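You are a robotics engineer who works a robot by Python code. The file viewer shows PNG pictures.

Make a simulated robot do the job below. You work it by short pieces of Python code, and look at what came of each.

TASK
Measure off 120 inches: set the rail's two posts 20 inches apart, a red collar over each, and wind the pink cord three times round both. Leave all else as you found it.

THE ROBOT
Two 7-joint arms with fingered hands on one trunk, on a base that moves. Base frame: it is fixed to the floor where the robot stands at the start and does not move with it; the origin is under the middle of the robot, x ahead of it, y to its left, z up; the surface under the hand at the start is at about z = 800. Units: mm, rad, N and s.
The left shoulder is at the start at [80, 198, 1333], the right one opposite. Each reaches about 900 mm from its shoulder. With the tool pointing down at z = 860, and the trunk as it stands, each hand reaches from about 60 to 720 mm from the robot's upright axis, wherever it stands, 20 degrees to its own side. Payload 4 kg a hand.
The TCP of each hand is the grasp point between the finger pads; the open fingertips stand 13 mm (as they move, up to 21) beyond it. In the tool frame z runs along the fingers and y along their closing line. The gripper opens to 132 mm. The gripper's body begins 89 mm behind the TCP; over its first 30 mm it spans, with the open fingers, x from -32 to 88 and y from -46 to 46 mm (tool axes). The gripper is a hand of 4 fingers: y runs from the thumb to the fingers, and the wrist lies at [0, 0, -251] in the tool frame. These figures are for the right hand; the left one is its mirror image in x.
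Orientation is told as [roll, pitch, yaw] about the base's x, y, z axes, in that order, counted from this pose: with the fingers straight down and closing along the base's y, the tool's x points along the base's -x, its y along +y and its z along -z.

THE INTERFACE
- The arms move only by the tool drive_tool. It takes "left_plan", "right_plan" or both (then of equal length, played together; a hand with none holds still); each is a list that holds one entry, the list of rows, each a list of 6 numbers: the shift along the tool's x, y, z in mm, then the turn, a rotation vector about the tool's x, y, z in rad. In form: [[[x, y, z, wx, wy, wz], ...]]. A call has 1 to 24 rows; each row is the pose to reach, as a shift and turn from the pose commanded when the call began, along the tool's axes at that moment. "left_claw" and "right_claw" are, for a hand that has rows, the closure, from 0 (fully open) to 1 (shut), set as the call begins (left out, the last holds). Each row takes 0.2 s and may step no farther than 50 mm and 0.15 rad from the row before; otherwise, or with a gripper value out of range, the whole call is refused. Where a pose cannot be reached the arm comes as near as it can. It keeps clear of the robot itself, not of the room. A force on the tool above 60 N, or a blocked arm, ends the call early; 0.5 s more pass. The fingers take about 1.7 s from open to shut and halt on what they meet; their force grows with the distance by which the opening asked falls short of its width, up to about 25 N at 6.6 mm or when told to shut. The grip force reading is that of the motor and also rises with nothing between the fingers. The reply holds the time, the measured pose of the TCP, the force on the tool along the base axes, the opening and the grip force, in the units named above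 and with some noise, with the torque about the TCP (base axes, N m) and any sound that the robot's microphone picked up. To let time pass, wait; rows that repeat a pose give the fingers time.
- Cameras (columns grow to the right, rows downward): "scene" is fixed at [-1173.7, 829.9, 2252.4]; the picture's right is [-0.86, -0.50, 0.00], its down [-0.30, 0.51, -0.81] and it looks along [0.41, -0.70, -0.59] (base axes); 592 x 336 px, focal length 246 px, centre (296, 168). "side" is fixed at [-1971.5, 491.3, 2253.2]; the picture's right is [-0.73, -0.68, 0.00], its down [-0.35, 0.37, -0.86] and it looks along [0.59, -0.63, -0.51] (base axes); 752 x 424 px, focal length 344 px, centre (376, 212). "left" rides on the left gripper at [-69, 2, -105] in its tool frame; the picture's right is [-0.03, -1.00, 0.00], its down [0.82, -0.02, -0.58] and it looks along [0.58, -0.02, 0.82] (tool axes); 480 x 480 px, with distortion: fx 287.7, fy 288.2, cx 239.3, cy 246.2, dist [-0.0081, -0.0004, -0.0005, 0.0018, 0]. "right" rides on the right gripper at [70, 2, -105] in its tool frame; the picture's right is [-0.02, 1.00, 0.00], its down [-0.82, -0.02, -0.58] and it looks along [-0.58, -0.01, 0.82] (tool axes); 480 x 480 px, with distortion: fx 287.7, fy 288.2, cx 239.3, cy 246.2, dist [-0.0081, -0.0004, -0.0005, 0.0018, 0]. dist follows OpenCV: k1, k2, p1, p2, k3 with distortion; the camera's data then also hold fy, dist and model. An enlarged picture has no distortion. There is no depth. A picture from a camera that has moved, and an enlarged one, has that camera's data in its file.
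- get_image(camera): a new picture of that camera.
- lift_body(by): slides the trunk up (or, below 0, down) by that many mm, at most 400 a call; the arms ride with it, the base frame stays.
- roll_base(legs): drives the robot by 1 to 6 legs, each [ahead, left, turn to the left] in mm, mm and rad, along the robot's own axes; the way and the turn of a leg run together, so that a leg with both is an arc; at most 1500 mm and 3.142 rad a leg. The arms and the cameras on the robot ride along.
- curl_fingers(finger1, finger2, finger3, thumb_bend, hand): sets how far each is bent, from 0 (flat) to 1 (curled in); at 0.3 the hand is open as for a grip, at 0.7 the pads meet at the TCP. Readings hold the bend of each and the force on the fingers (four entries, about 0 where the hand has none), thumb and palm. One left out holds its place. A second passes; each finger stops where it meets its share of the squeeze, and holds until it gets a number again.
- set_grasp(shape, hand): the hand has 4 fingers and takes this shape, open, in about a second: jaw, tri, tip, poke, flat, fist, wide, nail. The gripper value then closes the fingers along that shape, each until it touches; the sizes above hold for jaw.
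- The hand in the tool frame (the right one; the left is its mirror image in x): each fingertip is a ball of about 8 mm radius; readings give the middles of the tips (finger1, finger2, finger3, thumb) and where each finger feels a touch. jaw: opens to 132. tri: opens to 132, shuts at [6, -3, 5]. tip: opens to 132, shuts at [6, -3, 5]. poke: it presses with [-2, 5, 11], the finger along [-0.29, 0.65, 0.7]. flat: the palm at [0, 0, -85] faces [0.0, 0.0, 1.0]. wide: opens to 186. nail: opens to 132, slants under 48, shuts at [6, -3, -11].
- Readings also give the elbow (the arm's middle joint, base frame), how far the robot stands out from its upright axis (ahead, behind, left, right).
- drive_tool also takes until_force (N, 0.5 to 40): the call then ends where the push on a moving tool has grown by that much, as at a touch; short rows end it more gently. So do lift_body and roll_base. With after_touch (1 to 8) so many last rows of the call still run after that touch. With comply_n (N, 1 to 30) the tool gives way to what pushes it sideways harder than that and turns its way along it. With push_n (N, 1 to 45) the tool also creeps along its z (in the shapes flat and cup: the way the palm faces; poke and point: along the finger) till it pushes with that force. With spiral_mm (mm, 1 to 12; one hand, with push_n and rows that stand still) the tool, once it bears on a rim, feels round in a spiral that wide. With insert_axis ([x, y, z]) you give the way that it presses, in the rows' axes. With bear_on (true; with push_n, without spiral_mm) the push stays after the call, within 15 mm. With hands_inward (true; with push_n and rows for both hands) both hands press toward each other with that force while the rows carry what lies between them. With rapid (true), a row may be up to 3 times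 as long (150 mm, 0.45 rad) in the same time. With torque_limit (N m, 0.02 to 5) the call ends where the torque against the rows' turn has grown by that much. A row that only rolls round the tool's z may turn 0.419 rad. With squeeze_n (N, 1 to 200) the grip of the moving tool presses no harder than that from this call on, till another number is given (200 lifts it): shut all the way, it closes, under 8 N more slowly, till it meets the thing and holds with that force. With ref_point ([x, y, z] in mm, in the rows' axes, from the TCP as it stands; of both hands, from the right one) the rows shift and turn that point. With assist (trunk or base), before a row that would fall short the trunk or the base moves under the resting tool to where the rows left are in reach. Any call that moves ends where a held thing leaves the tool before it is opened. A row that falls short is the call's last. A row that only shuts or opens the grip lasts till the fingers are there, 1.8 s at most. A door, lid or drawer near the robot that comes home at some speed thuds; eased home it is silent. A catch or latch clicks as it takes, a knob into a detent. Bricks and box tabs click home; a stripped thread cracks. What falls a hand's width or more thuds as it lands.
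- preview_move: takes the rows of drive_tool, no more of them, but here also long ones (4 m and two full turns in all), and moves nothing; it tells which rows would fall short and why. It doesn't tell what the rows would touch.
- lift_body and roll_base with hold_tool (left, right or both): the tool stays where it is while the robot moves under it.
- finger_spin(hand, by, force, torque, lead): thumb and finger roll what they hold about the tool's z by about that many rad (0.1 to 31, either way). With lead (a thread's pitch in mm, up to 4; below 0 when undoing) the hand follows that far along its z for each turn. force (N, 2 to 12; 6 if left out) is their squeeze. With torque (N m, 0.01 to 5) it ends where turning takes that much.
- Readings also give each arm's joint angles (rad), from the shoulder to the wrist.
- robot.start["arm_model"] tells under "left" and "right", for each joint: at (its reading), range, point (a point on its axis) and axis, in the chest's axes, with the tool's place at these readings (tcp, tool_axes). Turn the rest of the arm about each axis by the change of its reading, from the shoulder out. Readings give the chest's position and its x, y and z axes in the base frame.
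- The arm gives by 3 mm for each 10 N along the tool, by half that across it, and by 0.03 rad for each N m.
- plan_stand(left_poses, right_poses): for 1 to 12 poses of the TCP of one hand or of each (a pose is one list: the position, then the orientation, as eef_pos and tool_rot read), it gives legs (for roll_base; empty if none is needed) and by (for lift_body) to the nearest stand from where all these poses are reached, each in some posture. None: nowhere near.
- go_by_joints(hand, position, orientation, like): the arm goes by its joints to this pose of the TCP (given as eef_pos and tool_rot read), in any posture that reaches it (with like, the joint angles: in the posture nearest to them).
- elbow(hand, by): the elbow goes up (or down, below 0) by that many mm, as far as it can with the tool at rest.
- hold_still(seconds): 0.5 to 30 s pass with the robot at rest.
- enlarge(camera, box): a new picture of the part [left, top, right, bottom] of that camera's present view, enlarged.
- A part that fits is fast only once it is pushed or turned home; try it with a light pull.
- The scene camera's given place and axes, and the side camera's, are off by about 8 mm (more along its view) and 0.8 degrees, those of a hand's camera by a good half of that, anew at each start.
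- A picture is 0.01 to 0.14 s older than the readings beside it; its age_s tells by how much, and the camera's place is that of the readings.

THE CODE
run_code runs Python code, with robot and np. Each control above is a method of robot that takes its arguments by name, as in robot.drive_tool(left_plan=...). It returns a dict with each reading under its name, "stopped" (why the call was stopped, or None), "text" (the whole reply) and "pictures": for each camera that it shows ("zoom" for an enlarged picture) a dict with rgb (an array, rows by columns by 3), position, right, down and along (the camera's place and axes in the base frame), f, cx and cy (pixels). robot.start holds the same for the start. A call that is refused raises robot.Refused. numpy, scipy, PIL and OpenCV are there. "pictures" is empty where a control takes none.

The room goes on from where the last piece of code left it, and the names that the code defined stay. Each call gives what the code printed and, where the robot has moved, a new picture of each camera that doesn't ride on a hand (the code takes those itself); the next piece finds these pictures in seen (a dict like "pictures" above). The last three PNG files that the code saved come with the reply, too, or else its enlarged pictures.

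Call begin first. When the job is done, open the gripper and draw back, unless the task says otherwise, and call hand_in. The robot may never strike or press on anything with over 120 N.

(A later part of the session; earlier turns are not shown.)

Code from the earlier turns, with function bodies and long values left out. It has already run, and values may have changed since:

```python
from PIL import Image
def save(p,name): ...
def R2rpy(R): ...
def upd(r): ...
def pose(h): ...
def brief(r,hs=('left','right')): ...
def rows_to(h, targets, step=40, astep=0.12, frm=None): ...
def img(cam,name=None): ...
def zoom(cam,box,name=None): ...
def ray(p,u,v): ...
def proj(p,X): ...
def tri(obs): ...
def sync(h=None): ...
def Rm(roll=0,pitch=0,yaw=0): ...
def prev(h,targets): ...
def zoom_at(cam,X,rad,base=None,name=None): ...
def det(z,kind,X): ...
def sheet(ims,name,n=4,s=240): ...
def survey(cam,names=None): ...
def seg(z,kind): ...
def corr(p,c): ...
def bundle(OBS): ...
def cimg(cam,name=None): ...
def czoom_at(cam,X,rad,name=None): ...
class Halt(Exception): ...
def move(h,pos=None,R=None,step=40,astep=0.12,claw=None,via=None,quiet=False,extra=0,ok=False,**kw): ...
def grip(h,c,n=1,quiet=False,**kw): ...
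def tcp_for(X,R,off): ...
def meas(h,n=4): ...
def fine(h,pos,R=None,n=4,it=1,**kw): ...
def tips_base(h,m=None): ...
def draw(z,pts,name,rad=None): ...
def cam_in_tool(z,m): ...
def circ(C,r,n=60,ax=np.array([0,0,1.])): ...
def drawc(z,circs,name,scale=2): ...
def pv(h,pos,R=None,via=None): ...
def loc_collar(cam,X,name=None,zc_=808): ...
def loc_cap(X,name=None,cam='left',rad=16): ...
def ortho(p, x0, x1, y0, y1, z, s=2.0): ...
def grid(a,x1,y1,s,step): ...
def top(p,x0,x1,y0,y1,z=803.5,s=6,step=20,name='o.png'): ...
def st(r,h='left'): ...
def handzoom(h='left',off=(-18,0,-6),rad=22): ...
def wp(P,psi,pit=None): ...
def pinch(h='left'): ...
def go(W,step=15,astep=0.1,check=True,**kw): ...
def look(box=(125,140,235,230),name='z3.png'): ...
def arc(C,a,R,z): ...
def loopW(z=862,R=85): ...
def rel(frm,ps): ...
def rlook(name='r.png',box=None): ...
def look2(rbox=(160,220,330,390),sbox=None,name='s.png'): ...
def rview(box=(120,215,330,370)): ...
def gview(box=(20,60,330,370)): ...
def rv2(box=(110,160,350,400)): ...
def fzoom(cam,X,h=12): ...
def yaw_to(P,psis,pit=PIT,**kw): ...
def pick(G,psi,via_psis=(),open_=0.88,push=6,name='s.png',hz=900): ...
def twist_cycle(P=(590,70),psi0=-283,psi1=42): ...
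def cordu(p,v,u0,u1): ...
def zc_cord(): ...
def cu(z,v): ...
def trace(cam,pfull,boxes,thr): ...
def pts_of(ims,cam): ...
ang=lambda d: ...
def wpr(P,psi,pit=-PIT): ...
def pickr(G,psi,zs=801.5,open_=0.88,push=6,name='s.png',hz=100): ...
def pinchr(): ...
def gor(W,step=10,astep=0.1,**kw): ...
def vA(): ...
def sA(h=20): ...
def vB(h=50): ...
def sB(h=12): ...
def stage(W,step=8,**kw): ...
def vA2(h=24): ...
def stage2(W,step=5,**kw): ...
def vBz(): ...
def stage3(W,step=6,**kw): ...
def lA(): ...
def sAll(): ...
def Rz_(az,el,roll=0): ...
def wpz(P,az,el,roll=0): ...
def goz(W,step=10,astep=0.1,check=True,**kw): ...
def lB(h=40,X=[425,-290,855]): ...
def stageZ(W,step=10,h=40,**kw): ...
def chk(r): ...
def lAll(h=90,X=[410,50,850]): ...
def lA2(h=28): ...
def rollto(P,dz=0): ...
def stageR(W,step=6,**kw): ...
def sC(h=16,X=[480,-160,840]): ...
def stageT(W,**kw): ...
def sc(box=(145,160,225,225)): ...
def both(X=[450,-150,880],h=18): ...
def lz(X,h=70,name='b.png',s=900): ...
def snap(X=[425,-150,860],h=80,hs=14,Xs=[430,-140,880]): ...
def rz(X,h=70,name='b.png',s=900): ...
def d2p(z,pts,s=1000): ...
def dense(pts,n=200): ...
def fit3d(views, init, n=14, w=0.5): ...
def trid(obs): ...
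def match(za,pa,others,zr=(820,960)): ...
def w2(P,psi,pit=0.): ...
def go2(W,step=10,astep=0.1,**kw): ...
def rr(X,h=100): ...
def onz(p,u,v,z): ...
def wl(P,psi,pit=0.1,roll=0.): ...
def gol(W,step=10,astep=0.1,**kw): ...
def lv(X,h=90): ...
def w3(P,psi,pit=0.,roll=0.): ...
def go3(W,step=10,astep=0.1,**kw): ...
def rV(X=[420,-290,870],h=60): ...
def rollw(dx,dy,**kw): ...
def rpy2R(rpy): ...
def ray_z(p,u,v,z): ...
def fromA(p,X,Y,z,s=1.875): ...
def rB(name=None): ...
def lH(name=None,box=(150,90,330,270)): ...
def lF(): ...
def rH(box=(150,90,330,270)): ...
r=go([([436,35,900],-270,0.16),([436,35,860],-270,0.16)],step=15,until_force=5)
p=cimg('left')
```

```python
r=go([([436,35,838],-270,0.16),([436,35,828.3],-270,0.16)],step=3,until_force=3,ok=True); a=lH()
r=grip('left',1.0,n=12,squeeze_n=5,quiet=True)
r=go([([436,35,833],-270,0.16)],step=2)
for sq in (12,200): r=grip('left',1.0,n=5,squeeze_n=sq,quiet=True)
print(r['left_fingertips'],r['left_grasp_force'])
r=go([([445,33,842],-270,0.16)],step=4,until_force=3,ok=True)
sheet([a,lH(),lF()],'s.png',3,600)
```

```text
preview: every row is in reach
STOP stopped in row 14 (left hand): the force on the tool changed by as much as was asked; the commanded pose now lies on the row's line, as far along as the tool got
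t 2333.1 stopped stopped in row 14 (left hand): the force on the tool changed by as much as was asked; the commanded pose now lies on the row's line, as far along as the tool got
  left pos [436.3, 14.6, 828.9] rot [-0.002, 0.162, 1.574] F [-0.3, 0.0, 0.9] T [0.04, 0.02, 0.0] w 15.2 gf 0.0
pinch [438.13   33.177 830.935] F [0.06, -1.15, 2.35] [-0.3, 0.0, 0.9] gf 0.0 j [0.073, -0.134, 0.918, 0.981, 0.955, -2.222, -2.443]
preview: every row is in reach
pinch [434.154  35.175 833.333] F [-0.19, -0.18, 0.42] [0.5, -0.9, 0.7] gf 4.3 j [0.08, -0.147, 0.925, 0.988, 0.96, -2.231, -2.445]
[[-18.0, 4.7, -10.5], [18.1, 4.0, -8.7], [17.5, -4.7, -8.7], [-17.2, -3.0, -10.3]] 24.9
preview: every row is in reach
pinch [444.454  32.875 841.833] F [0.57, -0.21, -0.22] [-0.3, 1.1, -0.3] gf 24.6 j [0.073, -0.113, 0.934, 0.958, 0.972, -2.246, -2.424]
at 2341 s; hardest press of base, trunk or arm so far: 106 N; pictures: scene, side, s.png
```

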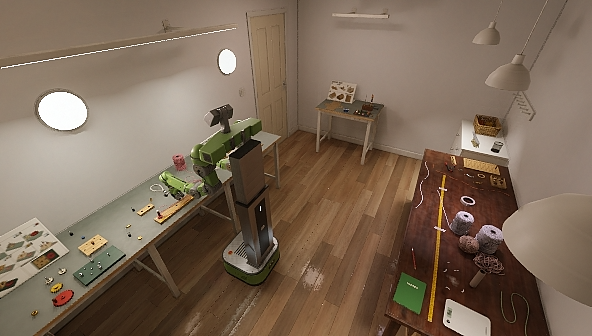

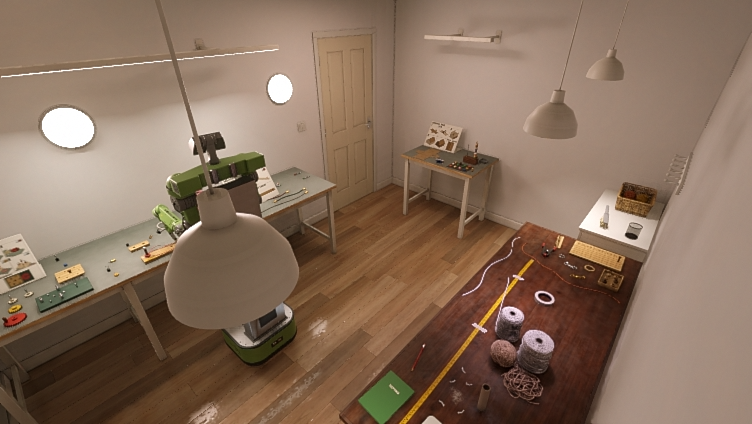

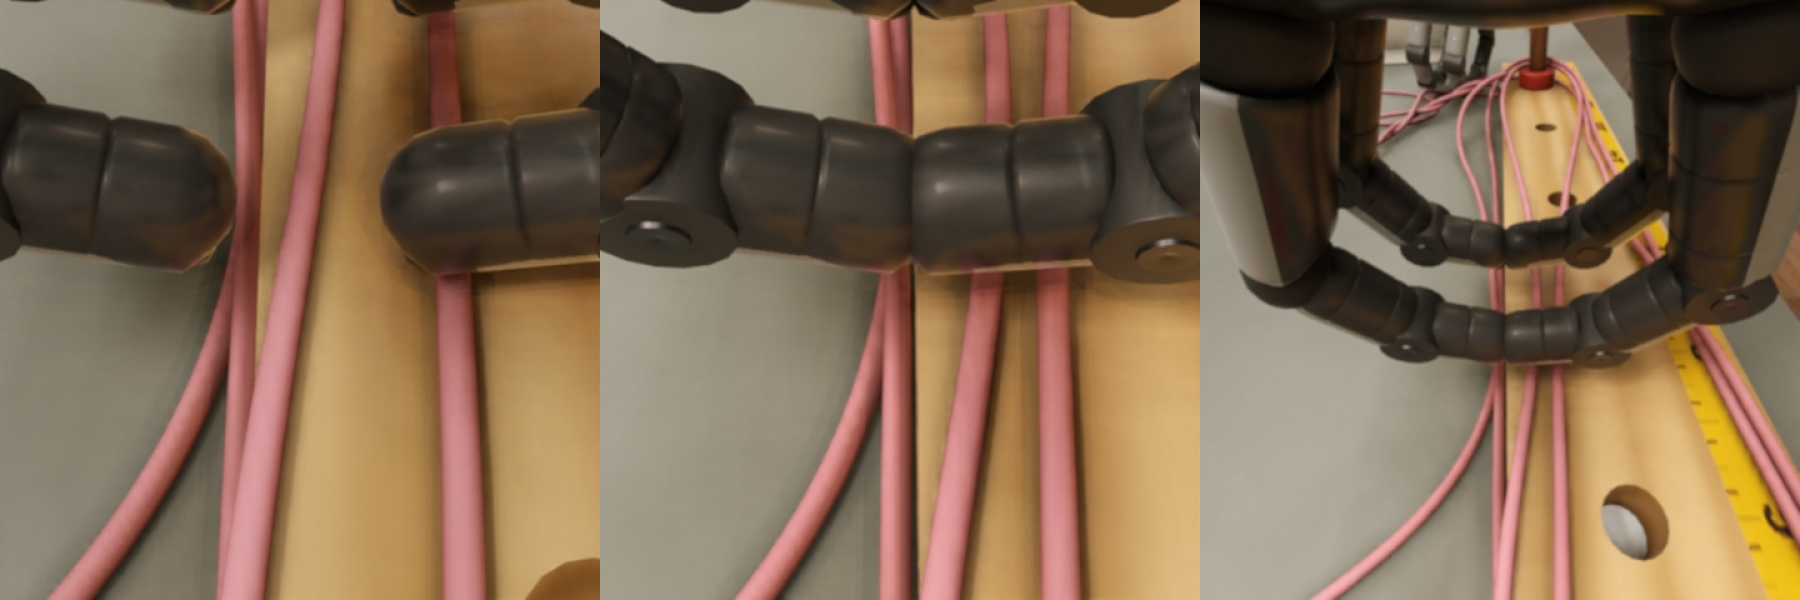

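```python
r=go([([440,30,865],-270,0.16)],step=8,claw=0.88)
r=go([([436,-85,868],-270,0.16)],step=15); chk(r); print(r['left_elbow'])
p=cimg('left'); top(p,380,490,-140,-30,z=828.5,s=7,name='o.png')
```

```text
preview: every row is in reach
pinch [439.244  29.976 864.637] F [-0.25, -0.32, 0.26] [0.1, -0.3, 0.5] gf 0.0 j [0.068, -0.159, 1.025, 0.965, 1.03, -2.334, -2.353]
preview: every row is in reach
pinch [435.768 -85.833 867.491] F [0.07, -0.25, -0.22] [-1.0, 0.7, -0.6] gf 0.2 j [-0.204, -0.178, 1.056, 0.951, 0.976, -2.258, -2.135]
[-0.204, -0.178, 1.056, 0.951, 0.976, -2.258, -2.135] [-0.098, -0.014, 0.738, 0.988, 0.553, -1.908, -0.552] ['hardest press of base, trunk or arm so far: 106 N', 'stops so far: 3']
[126.7, -17.9, 1069.6]
at 2347 s; hardest press of base, trunk or arm so far: 106 N; pictures: scene, side, o.png
```

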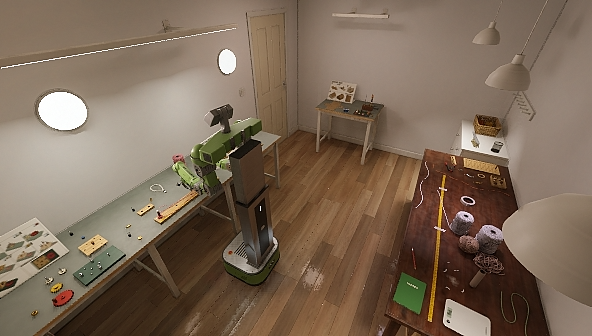

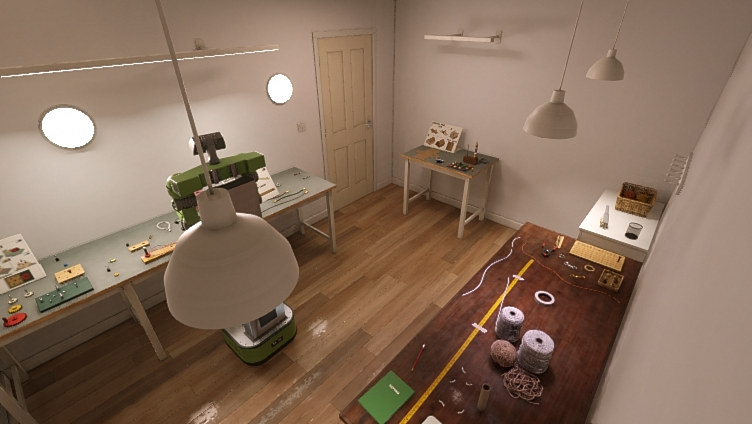

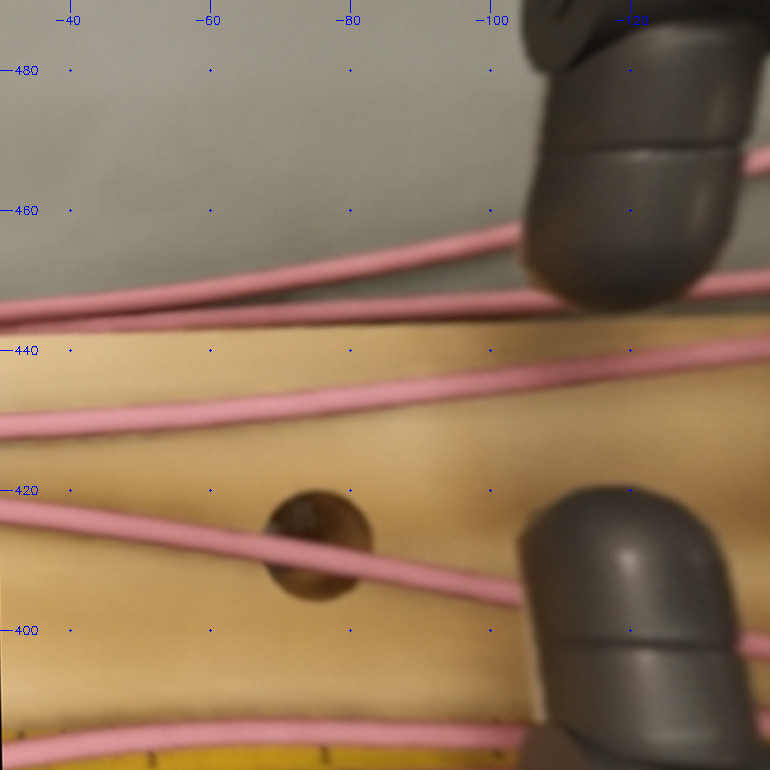

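```python
r=go([([435,-95,850],-270,0.16),([435,-95,834],-270,0.16)],step=4,until_force=3,ok=True)
r=upd(robot.drive_tool(left_plan=[[[0]*6]*12],push_n=4)); st(r); print(pinch()); a=lH()
r=upd(robot.drive_tool(left_plan=[[[0]*6]*13],push_n=4,left_claw=1.0,squeeze_n=5)); st(r); b=lH()
r=upd(robot.drive_tool(left_plan=[[[0,0,-3*i,0,0,0] for i in range(1,5)]])); sync('left')
for sq in (12,200): r=grip('left',1.0,n=5,squeeze_n=sq,quiet=True)
print(r['left_fingertips'],r['left_grasp_force'],pinch())
r=go([([447,-97,843],-270,0.16)],step=4,until_force=3,ok=True)
sheet([a,b,lF()],'s.png',3,600)
```

```text
preview: every row is in reach
pinch [435.349 -96.522 834.516] F [-0.09, 0.05, 0.51] [-0.7, -0.8, -0.2] gf 0.0 j [-0.225, -0.148, 0.955, 0.951, 0.899, -2.138, -2.201]
t 2351.9 None pos [432.1, -115.2, 826.8] F [-1.1, -0.1, 3.8] [-0.39, 0.01, 3.14] w 15.5 gf 0.0 ff [1.3, 0.0, 0.0, 0.1, 1.0, 0.0] tips [-18.0, 15.0, -11.6] [-18.1, -15.4, -11.4]
[433.986 -96.632 828.872]
t 2354.7 None pos [432.2, -115.4, 826.9] F [-0.7, -0.4, 3.8] [-0.86, 0.63, 3.99] w 0.0 gf 4.7 ff [0.0, 0.0, 0.0, 0.0, 1.5, 0.0] tips [-17.2, 7.5, -10.8] [-17.8, -6.8, -10.2]
[[-18.5, 6.0, -12.0], [18.2, 5.5, -9.6], [17.7, -4.8, -9.5], [-17.8, -6.8, -10.2]] 10.7 [434.563 -94.926 839.237]
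preview: every row is in reach
pinch [446.872 -96.848 843.235] F [-0.02, -0.07, -0.09] [-0.9, -0.1, 0.0] gf 11.6 j [-0.225, -0.094, 0.953, 0.906, 0.909, -2.161, -2.192]
at 2360 s; hardest press of base, trunk or arm so far: 106 N; pictures: scene, side, s.png
```

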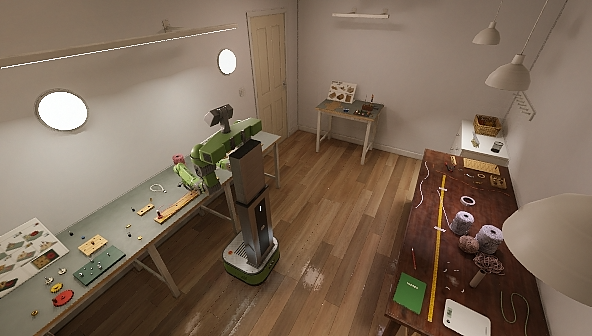

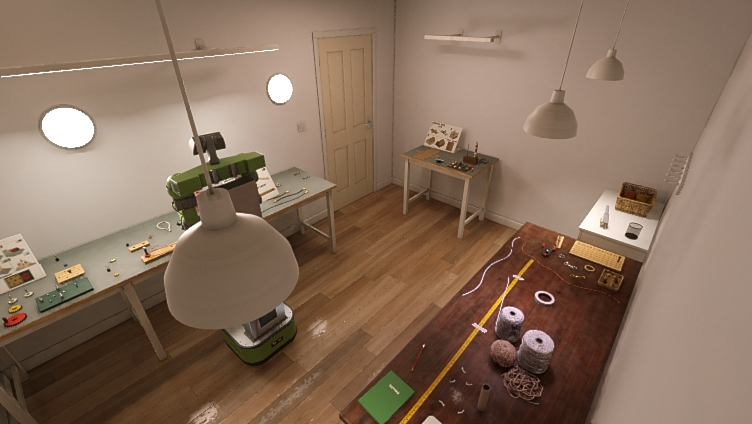

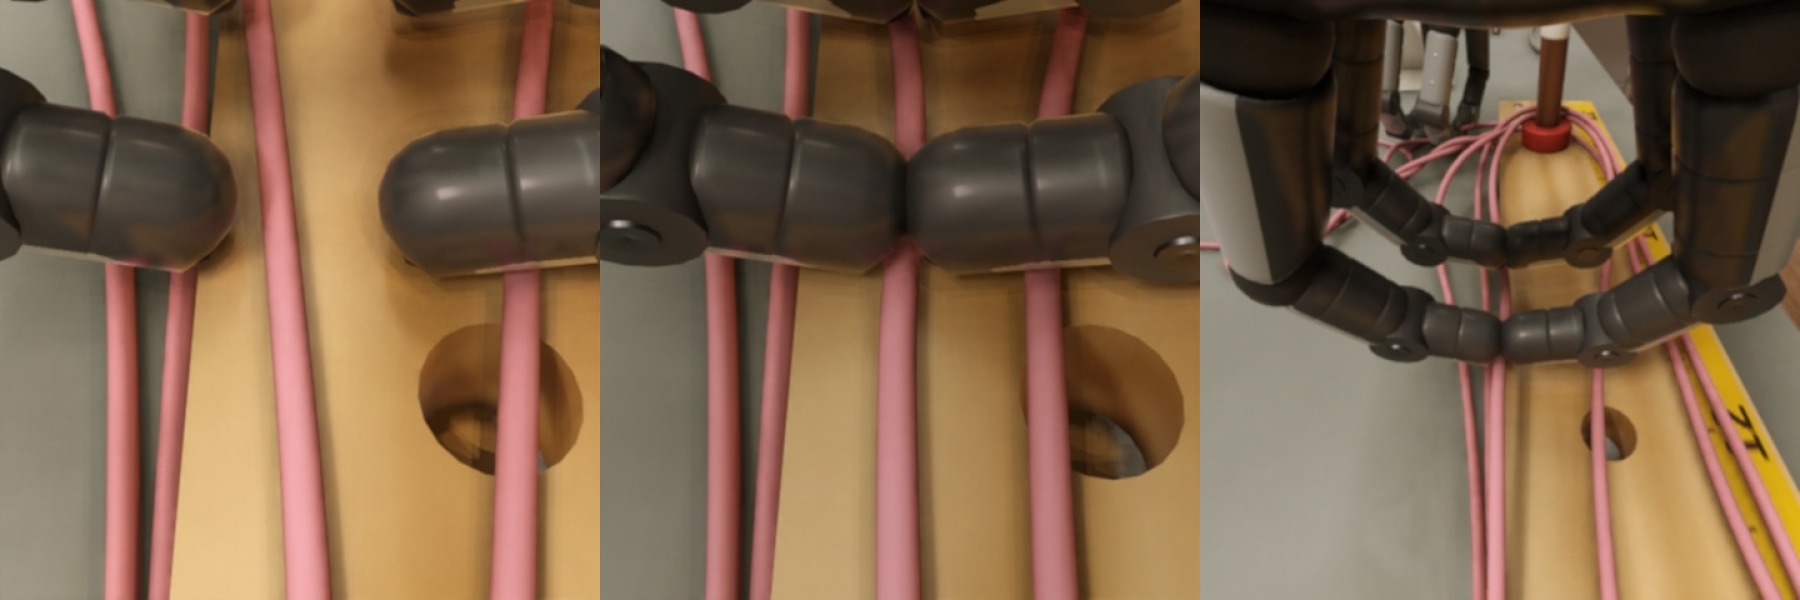

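```python
ims=[]
for P in [[480,-120,836],[498,-142,836]]:
    r=go([(P,-270,0.16)],step=4,until_force=3,ok=True); print(r['right_mean force'])
    ims+= [rB(),sA(14)]
    if r['stopped']: break
chk(r)
sheet(ims+[lF(),lAll(70,[520,-250,815])],'s.png',3,600)
```

```text
preview: every row is in reach
pinch [ 479.272 -119.548  835.435] F [-0.31, -0.07, -0.13] [0.0, 0.3, 0.5] gf 11.2 j [-0.262, 0.094, 0.829, 0.787, 0.853, -2.066, -2.218]
[-0.27, -0.19, 0.07]
preview: every row is in reach
pinch [ 497.472 -143.248  835.335] F [-0.18, 0.09, 0.05] [0.3, -0.3, 0.2] gf 11.4 j [-0.298, 0.211, 0.756, 0.712, 0.82, -2.012, -2.217]
[0.16, -0.51, -0.14]
[-0.298, 0.211, 0.756, 0.712, 0.82, -2.012, -2.217] [-0.098, -0.016, 0.74, 0.99, 0.553, -1.908, -0.552] ['hardest press of base, trunk or arm so far: 106 N', 'stops so far: 3']
at 2365 s; hardest press of base, trunk or arm so far: 106 N; pictures: scene, side, s.png
```

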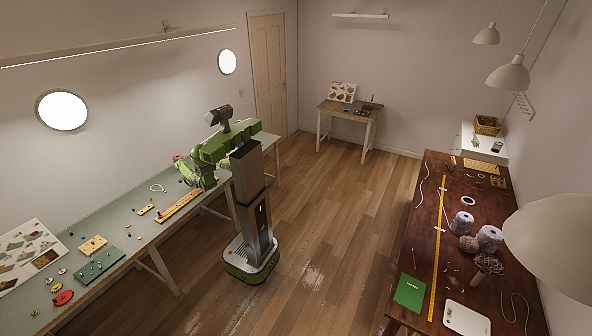

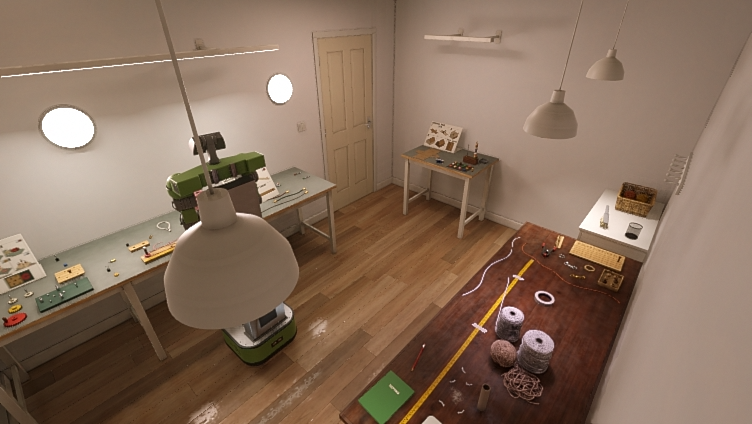

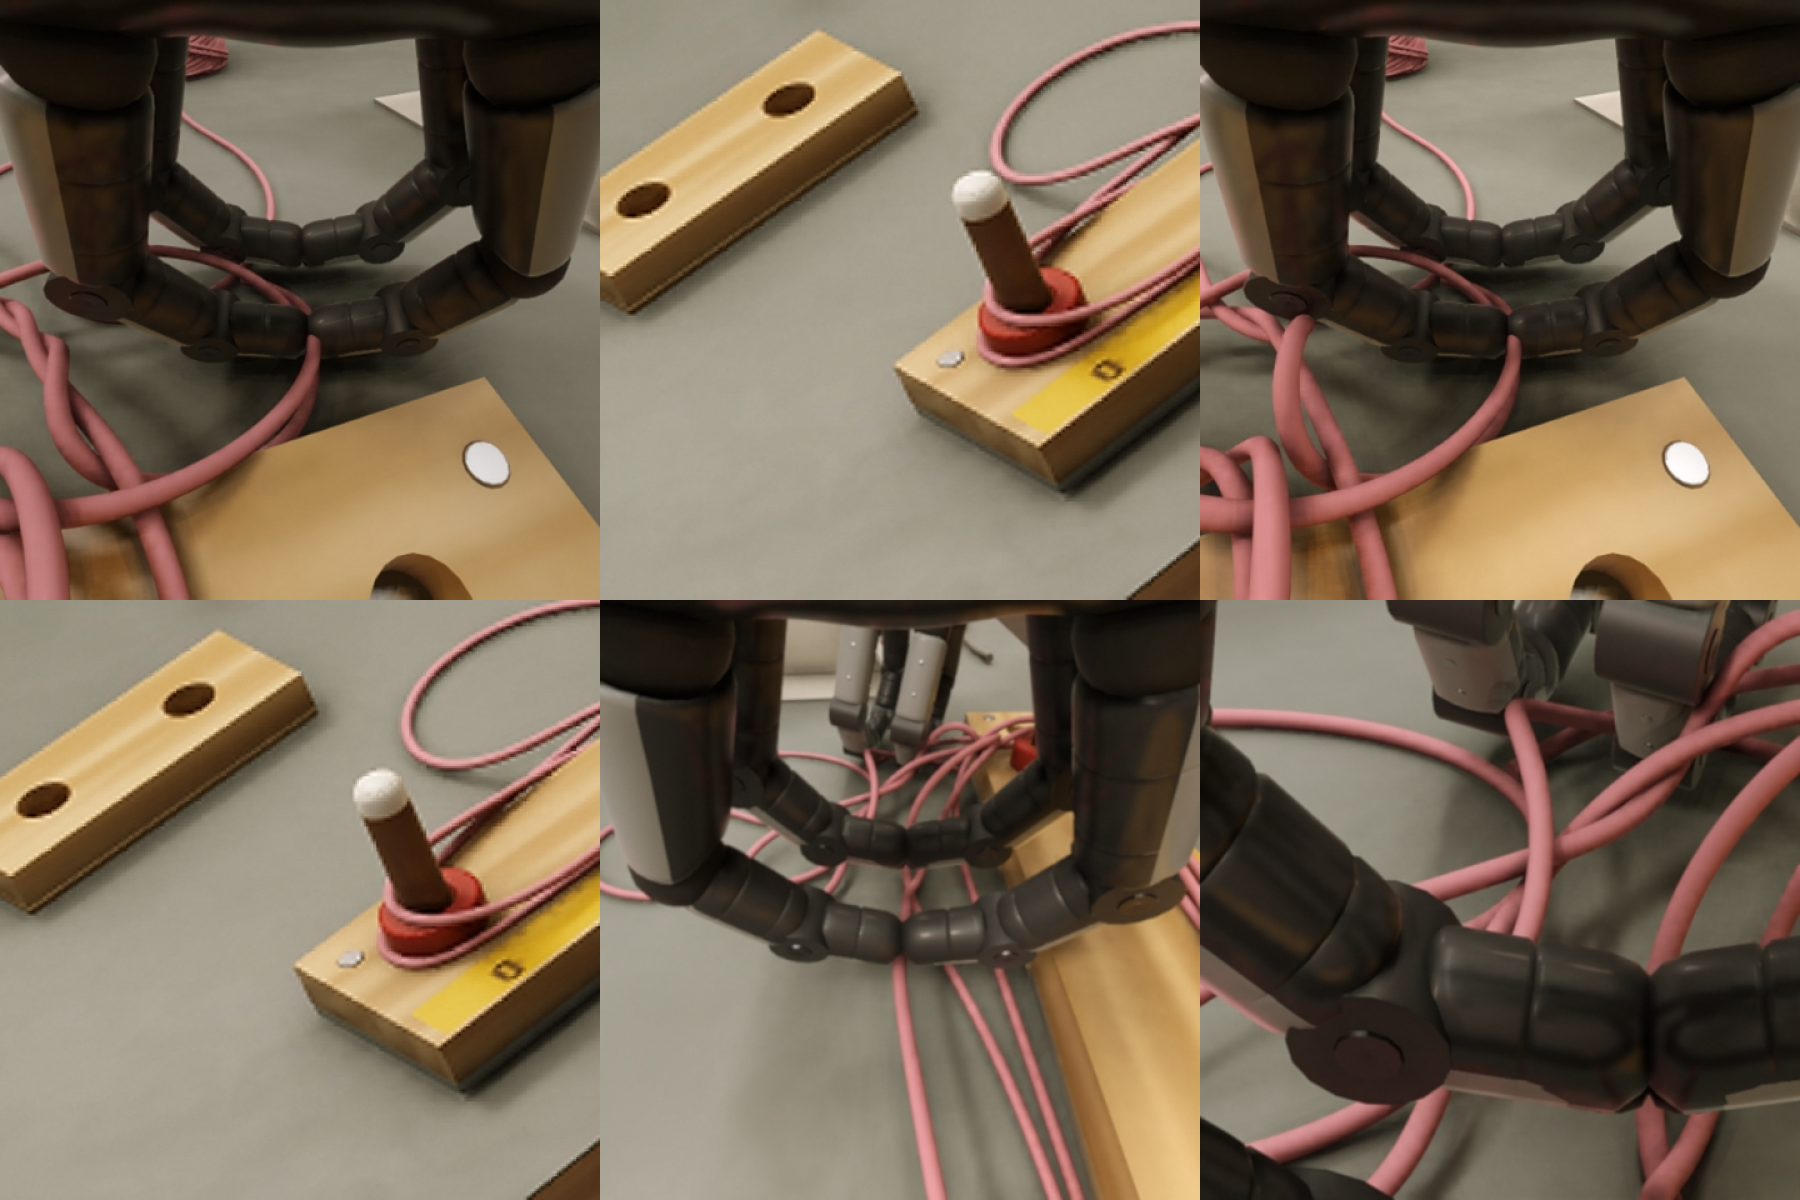

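```python
r=go([([526,-170,838],-270,0.16)],step=4,until_force=3,ok=True); print(r['right_mean force']); chk(r)
ims=[rB(),sA(14),lF()]
r=go([([526,-163,834],-270,0.16)],step=4,until_force=3,ok=True)
grip('left',0.88,n=4,quiet=True); grip('left',0.82,n=3,quiet=True)
r=go([([526,-160,880],-270,0.16),([500,-100,950],-270,0.1)],step=10,until_force=4,ok=True); grip('left',0.0,n=8,quiet=True); chk(r)
sheet(ims,'s.png',3,600)
p=cimg('left'); top(p,370,690,-340,-60,z=815,s=3.5,name='o.png')
Image.fromarray(p['rgb'][::-1,::-1]).resize((900,900)).save('a.png')
```

```text
preview: every row is in reach
pinch [ 525.272 -169.348  836.735] F [0.08, 0.19, -0.19] [0.2, -0.6, 1.0] gf 11.3 j [-0.335, 0.403, 0.621, 0.599, 0.773, -1.923, -2.236]
[-0.26, -0.17, -0.02]
[-0.335, 0.403, 0.621, 0.599, 0.773, -1.923, -2.236] [-0.098, -0.016, 0.74, 0.99, 0.553, -1.908, -0.552] ['hardest press of base, trunk or arm so far: 106 N', 'stops so far: 3']
preview: every row is in reach
pinch [ 525.372 -162.448  832.235] F [0.2, 0.01, 0.15] [-0.2, 0.7, 0.5] gf 10.8 j [-0.323, 0.398, 0.616, 0.602, 0.771, -1.918, -2.251]
preview: every row is in reach
pinch [ 499.781 -101.888  948.811] F [-0.31, -0.05, 0.37] [0.2, -0.7, 0.1] gf 0.0 j [-0.241, 0.155, 1.108, 0.635, 1.019, -2.403, -2.009]
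[-0.241, 0.155, 1.108, 0.635, 1.019, -2.403, -2.009] [-0.098, -0.016, 0.74, 0.99, 0.553, -1.908, -0.552] ['hardest press of base, trunk or arm so far: 106 N', 'stops so far: 3']
at 2383 s; hardest press of base, trunk or arm so far: 106 N; pictures: scene, side, s.png, o.png, a.png
```

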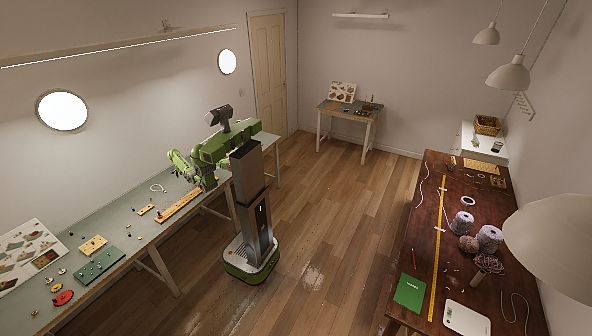

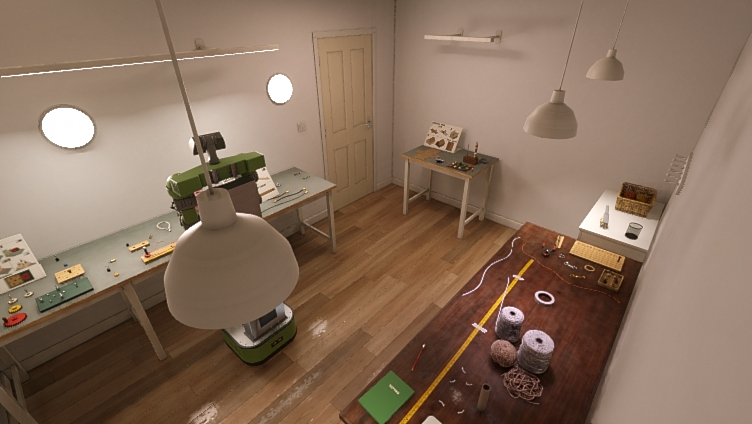

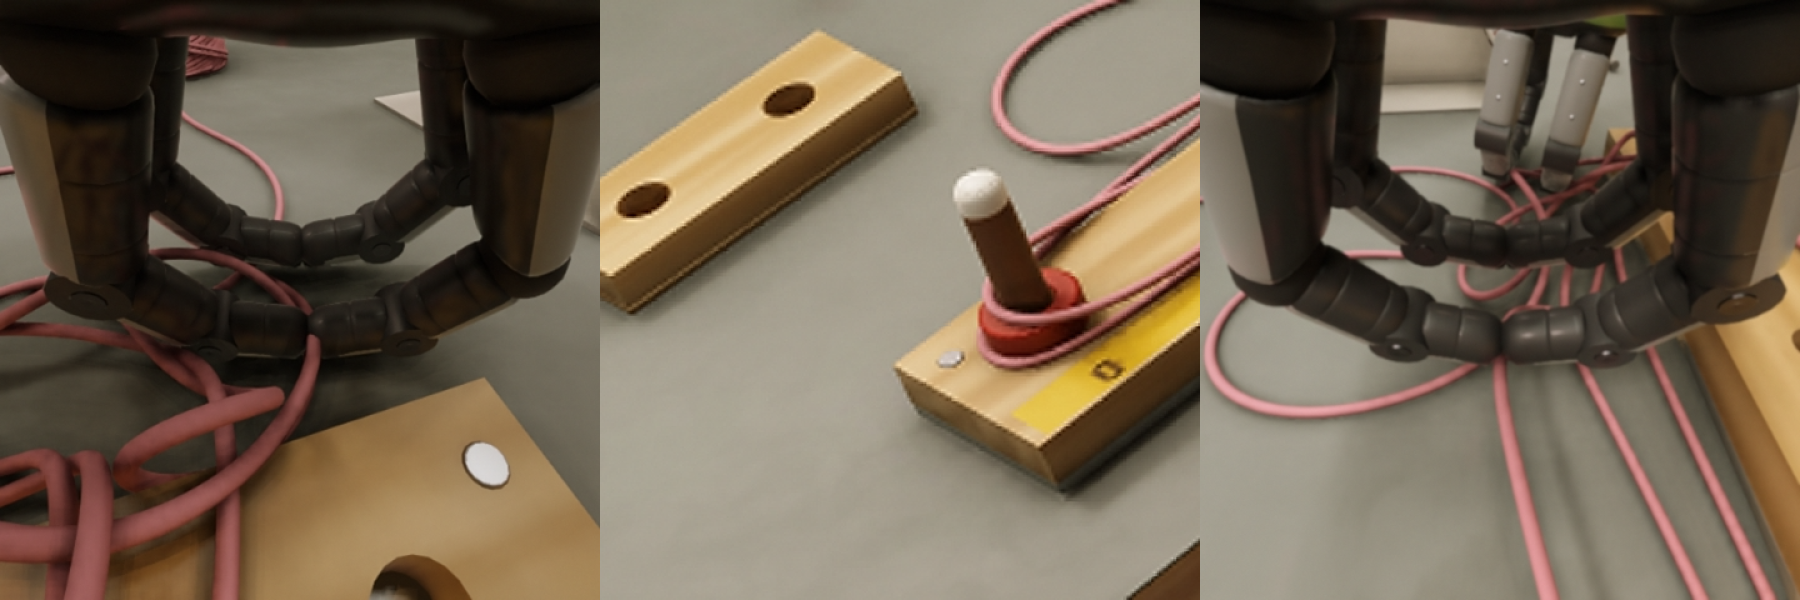

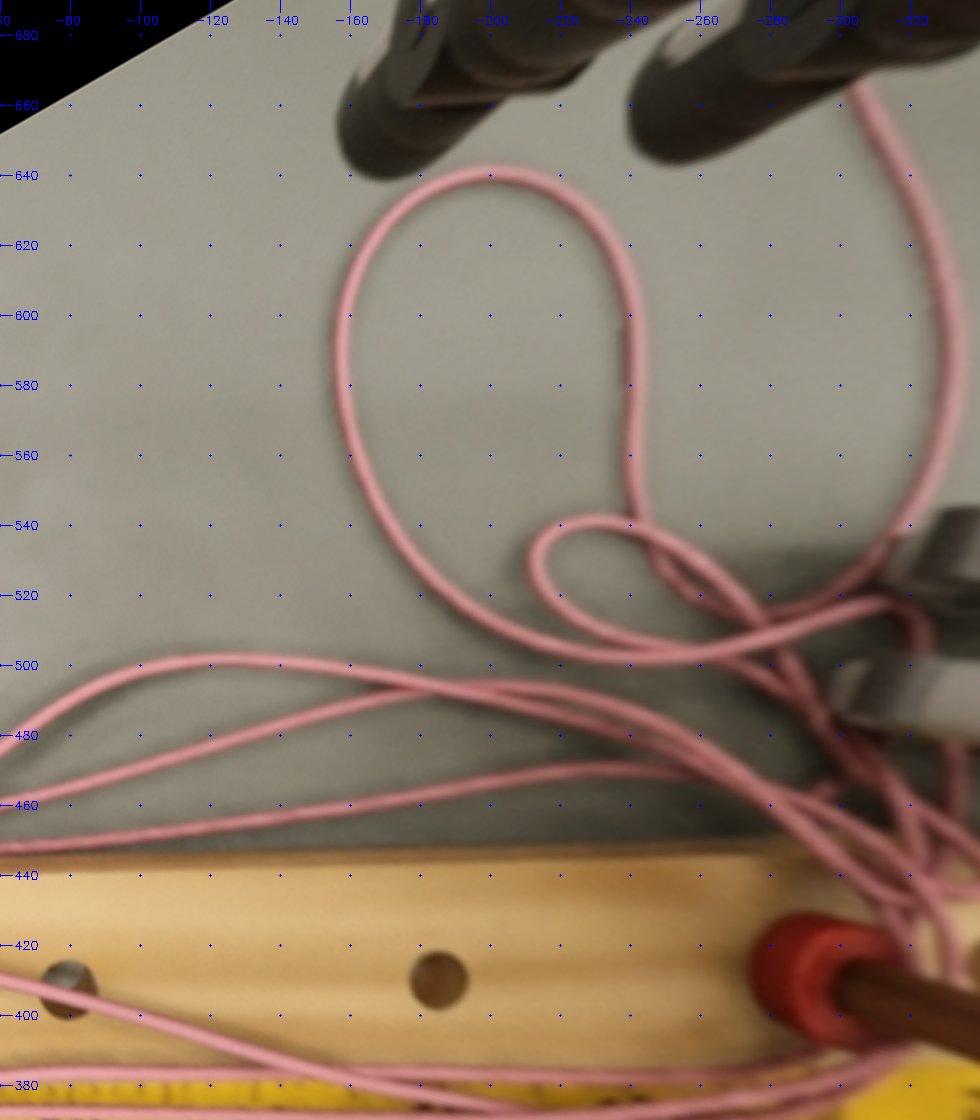

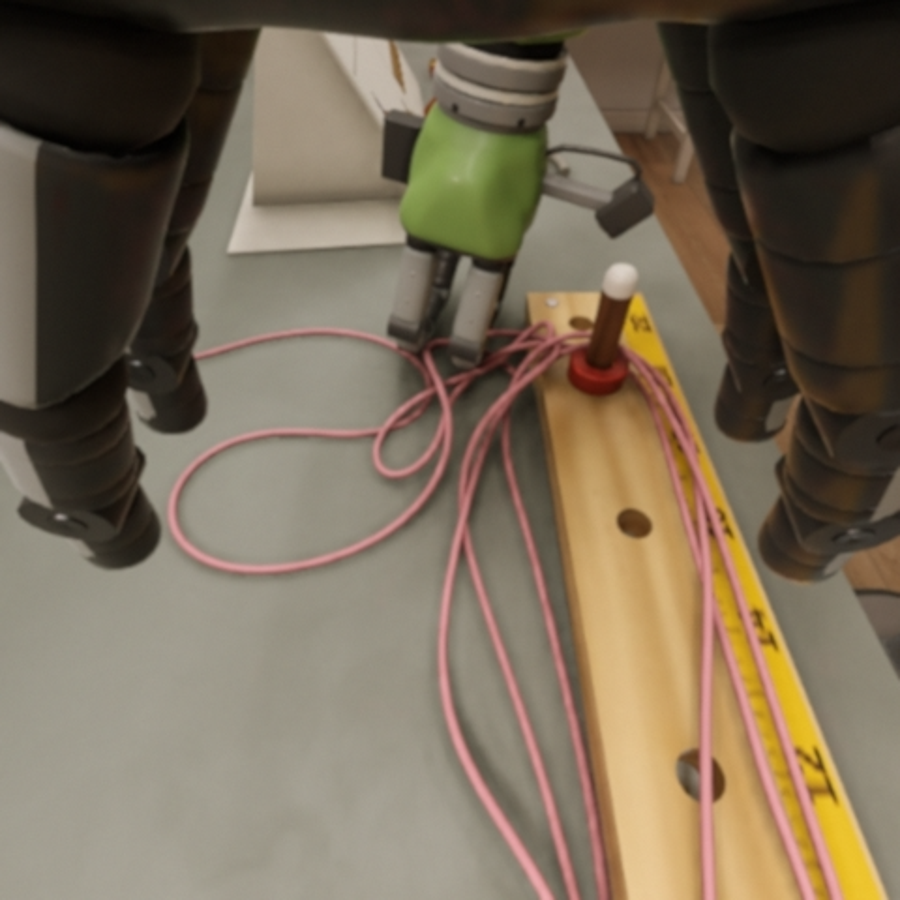

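```python
r=go([([490,40,975],-200,0.16),([480,140,985],-90,0.0),([460,150,975],-10,-0.3)],step=20,astep=0.14); chk(r)
p=cimg('left'); top(p,340,580,-20,280,z=825,s=3.6,name='o.png')
Image.fromarray(sC(24,[440,130,830])).resize((900,900)).save('b.png')
```

```text
preview: every row is in reach
pinch [461.274 151.455 974.339] F [0.11, 0.1, -0.11] [0.1, -1.1, 0.8] gf 0.1 j [0.38, -0.403, 1.628, 0.745, 0.913, -2.138, 1.745]
[0.38, -0.403, 1.628, 0.745, 0.913, -2.138, 1.745] [-0.098, -0.08, 0.929, 0.864, 0.552, -1.906, -0.553] ['hardest press of base, trunk or arm so far: 106 N', 'stops so far: 3']
at 2392 s; hardest press of base, trunk or arm so far: 106 N; pictures: scene, side, o.png, b.png
```

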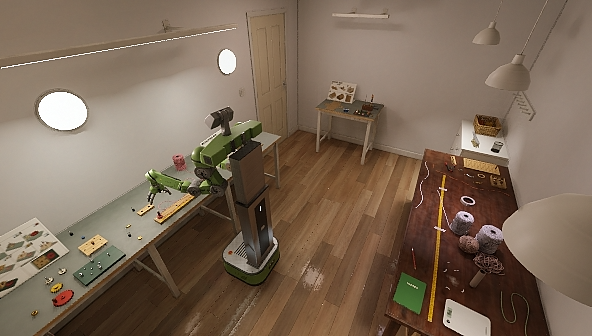

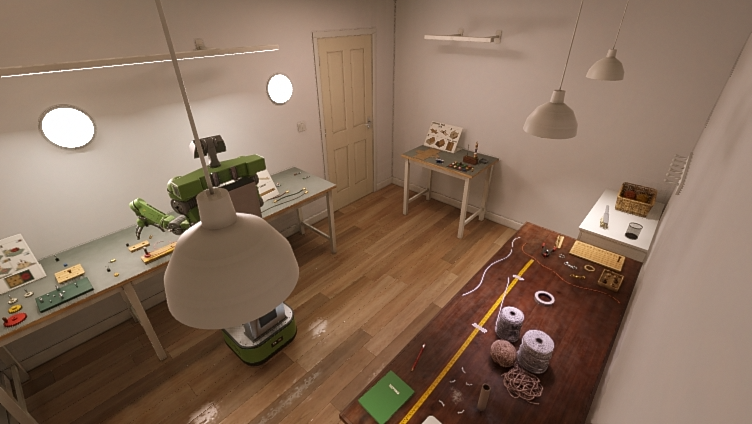

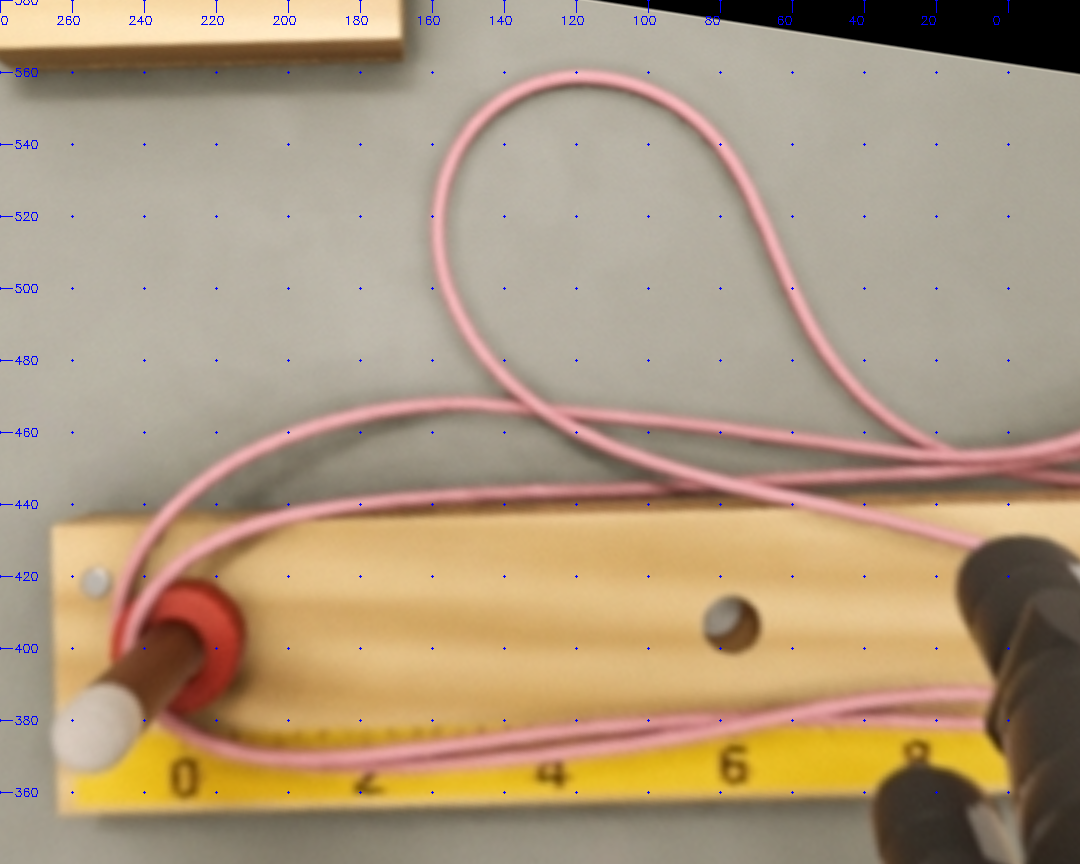

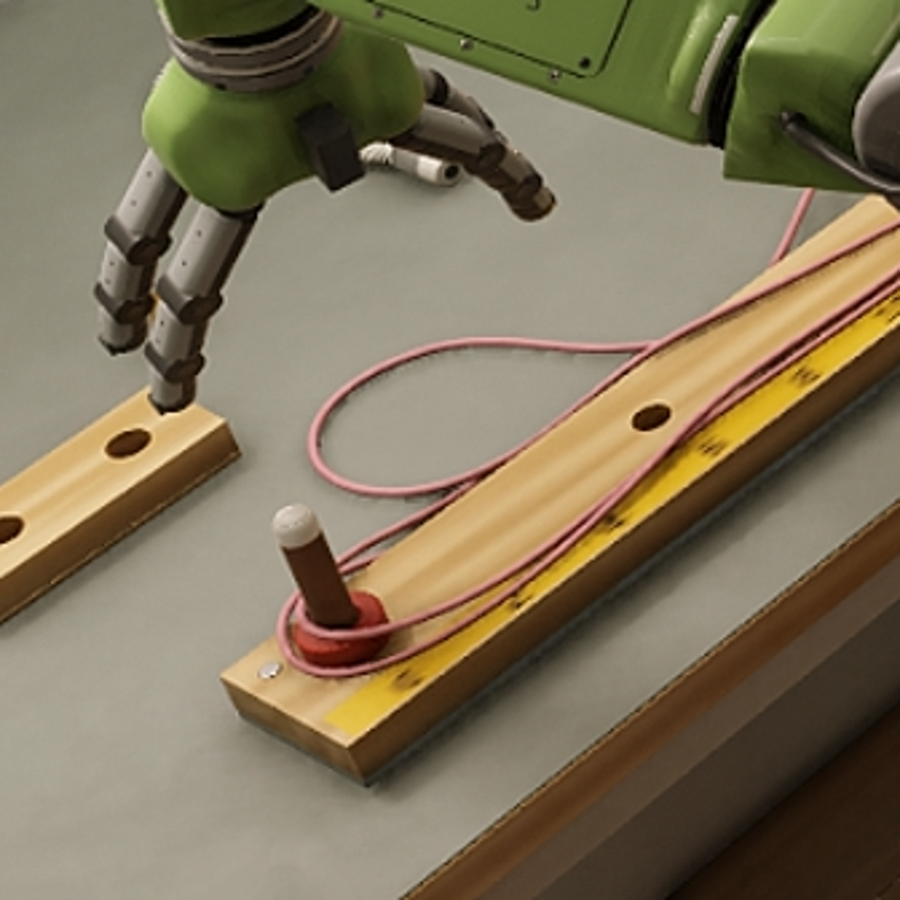

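```python
pA=p
r=go([([489,150,890],30,0.16)],step=15,astep=0.12,claw=0.88); chk(r)
p=cimg('left'); print(pA['position'],p['position'])
ims=[]
for z in (805,812,819):
    a=ortho(pA,450,530,110,190,z,6); b=ortho(p,450,530,110,190,z,6)
    ims.append(grid((a.astype(float)*0.5+b*0.5).astype(np.uint8),530,190,6,20))
sheet(ims,'s.png',3,600)
```

```text
preview: every row is in reach
pinch [488.352 149.809 889.385] F [0.41, -0.23, -0.16] [0.9, 0.0, -0.6] gf 1.8 j [0.26, 0.271, 1.19, 0.187, 0.852, -2.272, 2.609]
[0.26, 0.271, 1.19, 0.187, 0.852, -2.272, 2.609] [-0.098, -0.094, 0.967, 0.84, 0.552, -1.906, -0.553] ['hardest press of base, trunk or arm so far: 106 N', 'stops so far: 3']
[ 478.65   151.539 1083.411] [543.427 184.473 978.139]
at 2394 s; hardest press of base, trunk or arm so far: 106 N; pictures: scene, side, s.png
```

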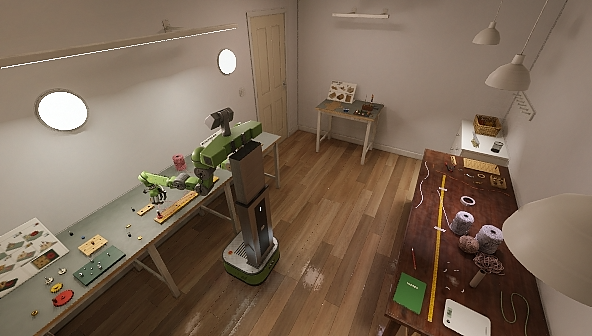

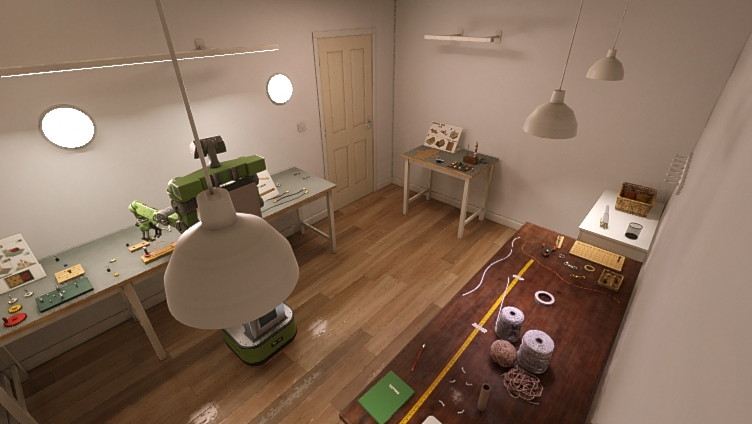

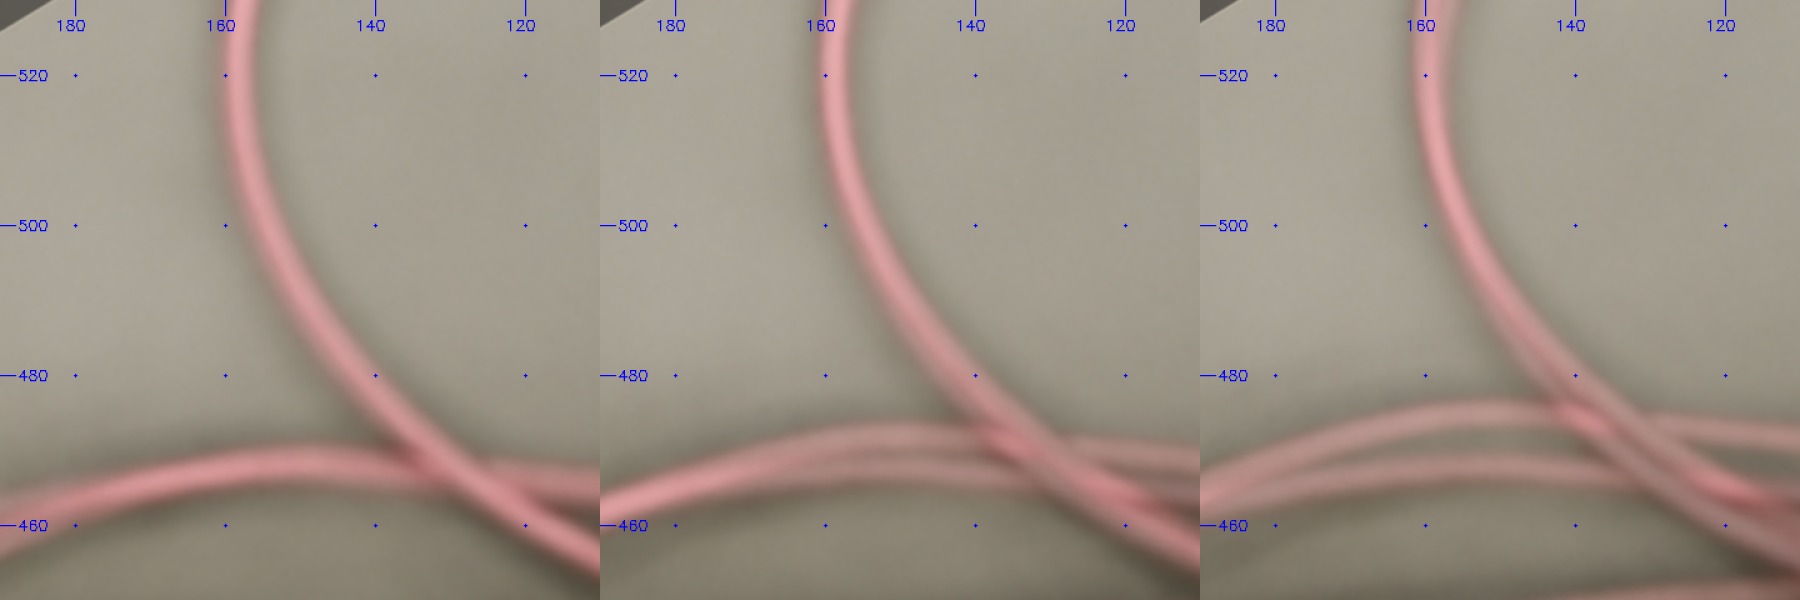

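```python
r=go([([491,151,830],28,0.16),([491,151,809],28,0.16)],step=6,until_force=4,ok=True)
r=upd(robot.drive_tool(left_plan=[[[0]*6]*12],push_n=5)); st(r); print(pinch()); a=lH()
r=upd(robot.drive_tool(left_plan=[[[0]*6]*13],push_n=5,left_claw=1.0,squeeze_n=5)); st(r); b=lH()
r=upd(robot.drive_tool(left_plan=[[[0,0,-3*i,0,0,0] for i in range(1,5)]])); sync('left')
for sq in (12,200): r=grip('left',1.0,n=5,squeeze_n=sq,quiet=True)
print(r['left_fingertips'],r['left_grasp_force'],pinch())
r=go([([488,152,850],28,0.16)],step=6,until_force=3,ok=True); chk(r)
sheet([a,b,lF()],'s.png',3,600)
```

```text
preview: every row is in reach
STOP stopped in row 16 (left hand): the force on the tool changed by as much as was asked; the commanded pose now lies on the row's line, as far along as the tool got
t 2397.8 stopped stopped in row 16 (left hand): the force on the tool changed by as much as was asked; the commanded pose now lies on the row's line, as far along as the tool got
  left pos [476.4, 143.9, 809.8] rot [0.004, 0.164, 0.487] F [0.9, 0.3, -0.1] T [0.0, 0.05, -0.02] w 15.1 gf 0.0
pinch [493.713 150.895 811.787] F None [0.9, 0.3, -0.1] gf 0.0 j [0.26, 0.328, 0.93, 0.258, 0.721, -2.065, 2.442]
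t 2400.4 None pos [476.8, 144.4, 807.4] F [5.3, 1.1, 4.1] [3.99, 0.77, 3.3] w 15.0 gf 0.0 ff [0.0, 6.0, 0.0, 0.0, 0.1, 0.0] tips [-18.8, 15.9, -11.4] [-18.0, -16.3, -11.5]
[494.158 151.307 809.303]
t 2403.7 None pos [473.6, 143.6, 801.0] F [0.4, -1.1, 5.9] [0.26, -0.86, 3.78] w 0.0 gf 5.1 ff [0.0, 0.7, 0.0, 0.0, 0.1, 0.0] tips [-17.3, 5.4, -10.2] [-18.0, -6.2, -11.8]
[[-17.7, 4.4, -11.1], [18.3, 4.1, -10.9], [17.5, -4.7, -11.4], [-19.3, -5.0, -11.9]] 25.1 [491.915 151.491 813.385]
preview: every row is in reach
pinch [488.715 152.191 849.685] F [-0.37, 0.28, 0.0] [0.2, 0.1, 1.4] gf 24.5 j [0.264, 0.274, 1.084, 0.244, 0.799, -2.199, 2.52]
[0.264, 0.274, 1.084, 0.244, 0.799, -2.199, 2.52] [-0.098, -0.101, 0.988, 0.845, 0.565, -1.932, -0.541] ['hardest press of base, trunk or arm so far: 106 N', 'stops so far: 3']
at 2409 s; hardest press of base, trunk or arm so far: 106 N; pictures: scene, side, s.png
```

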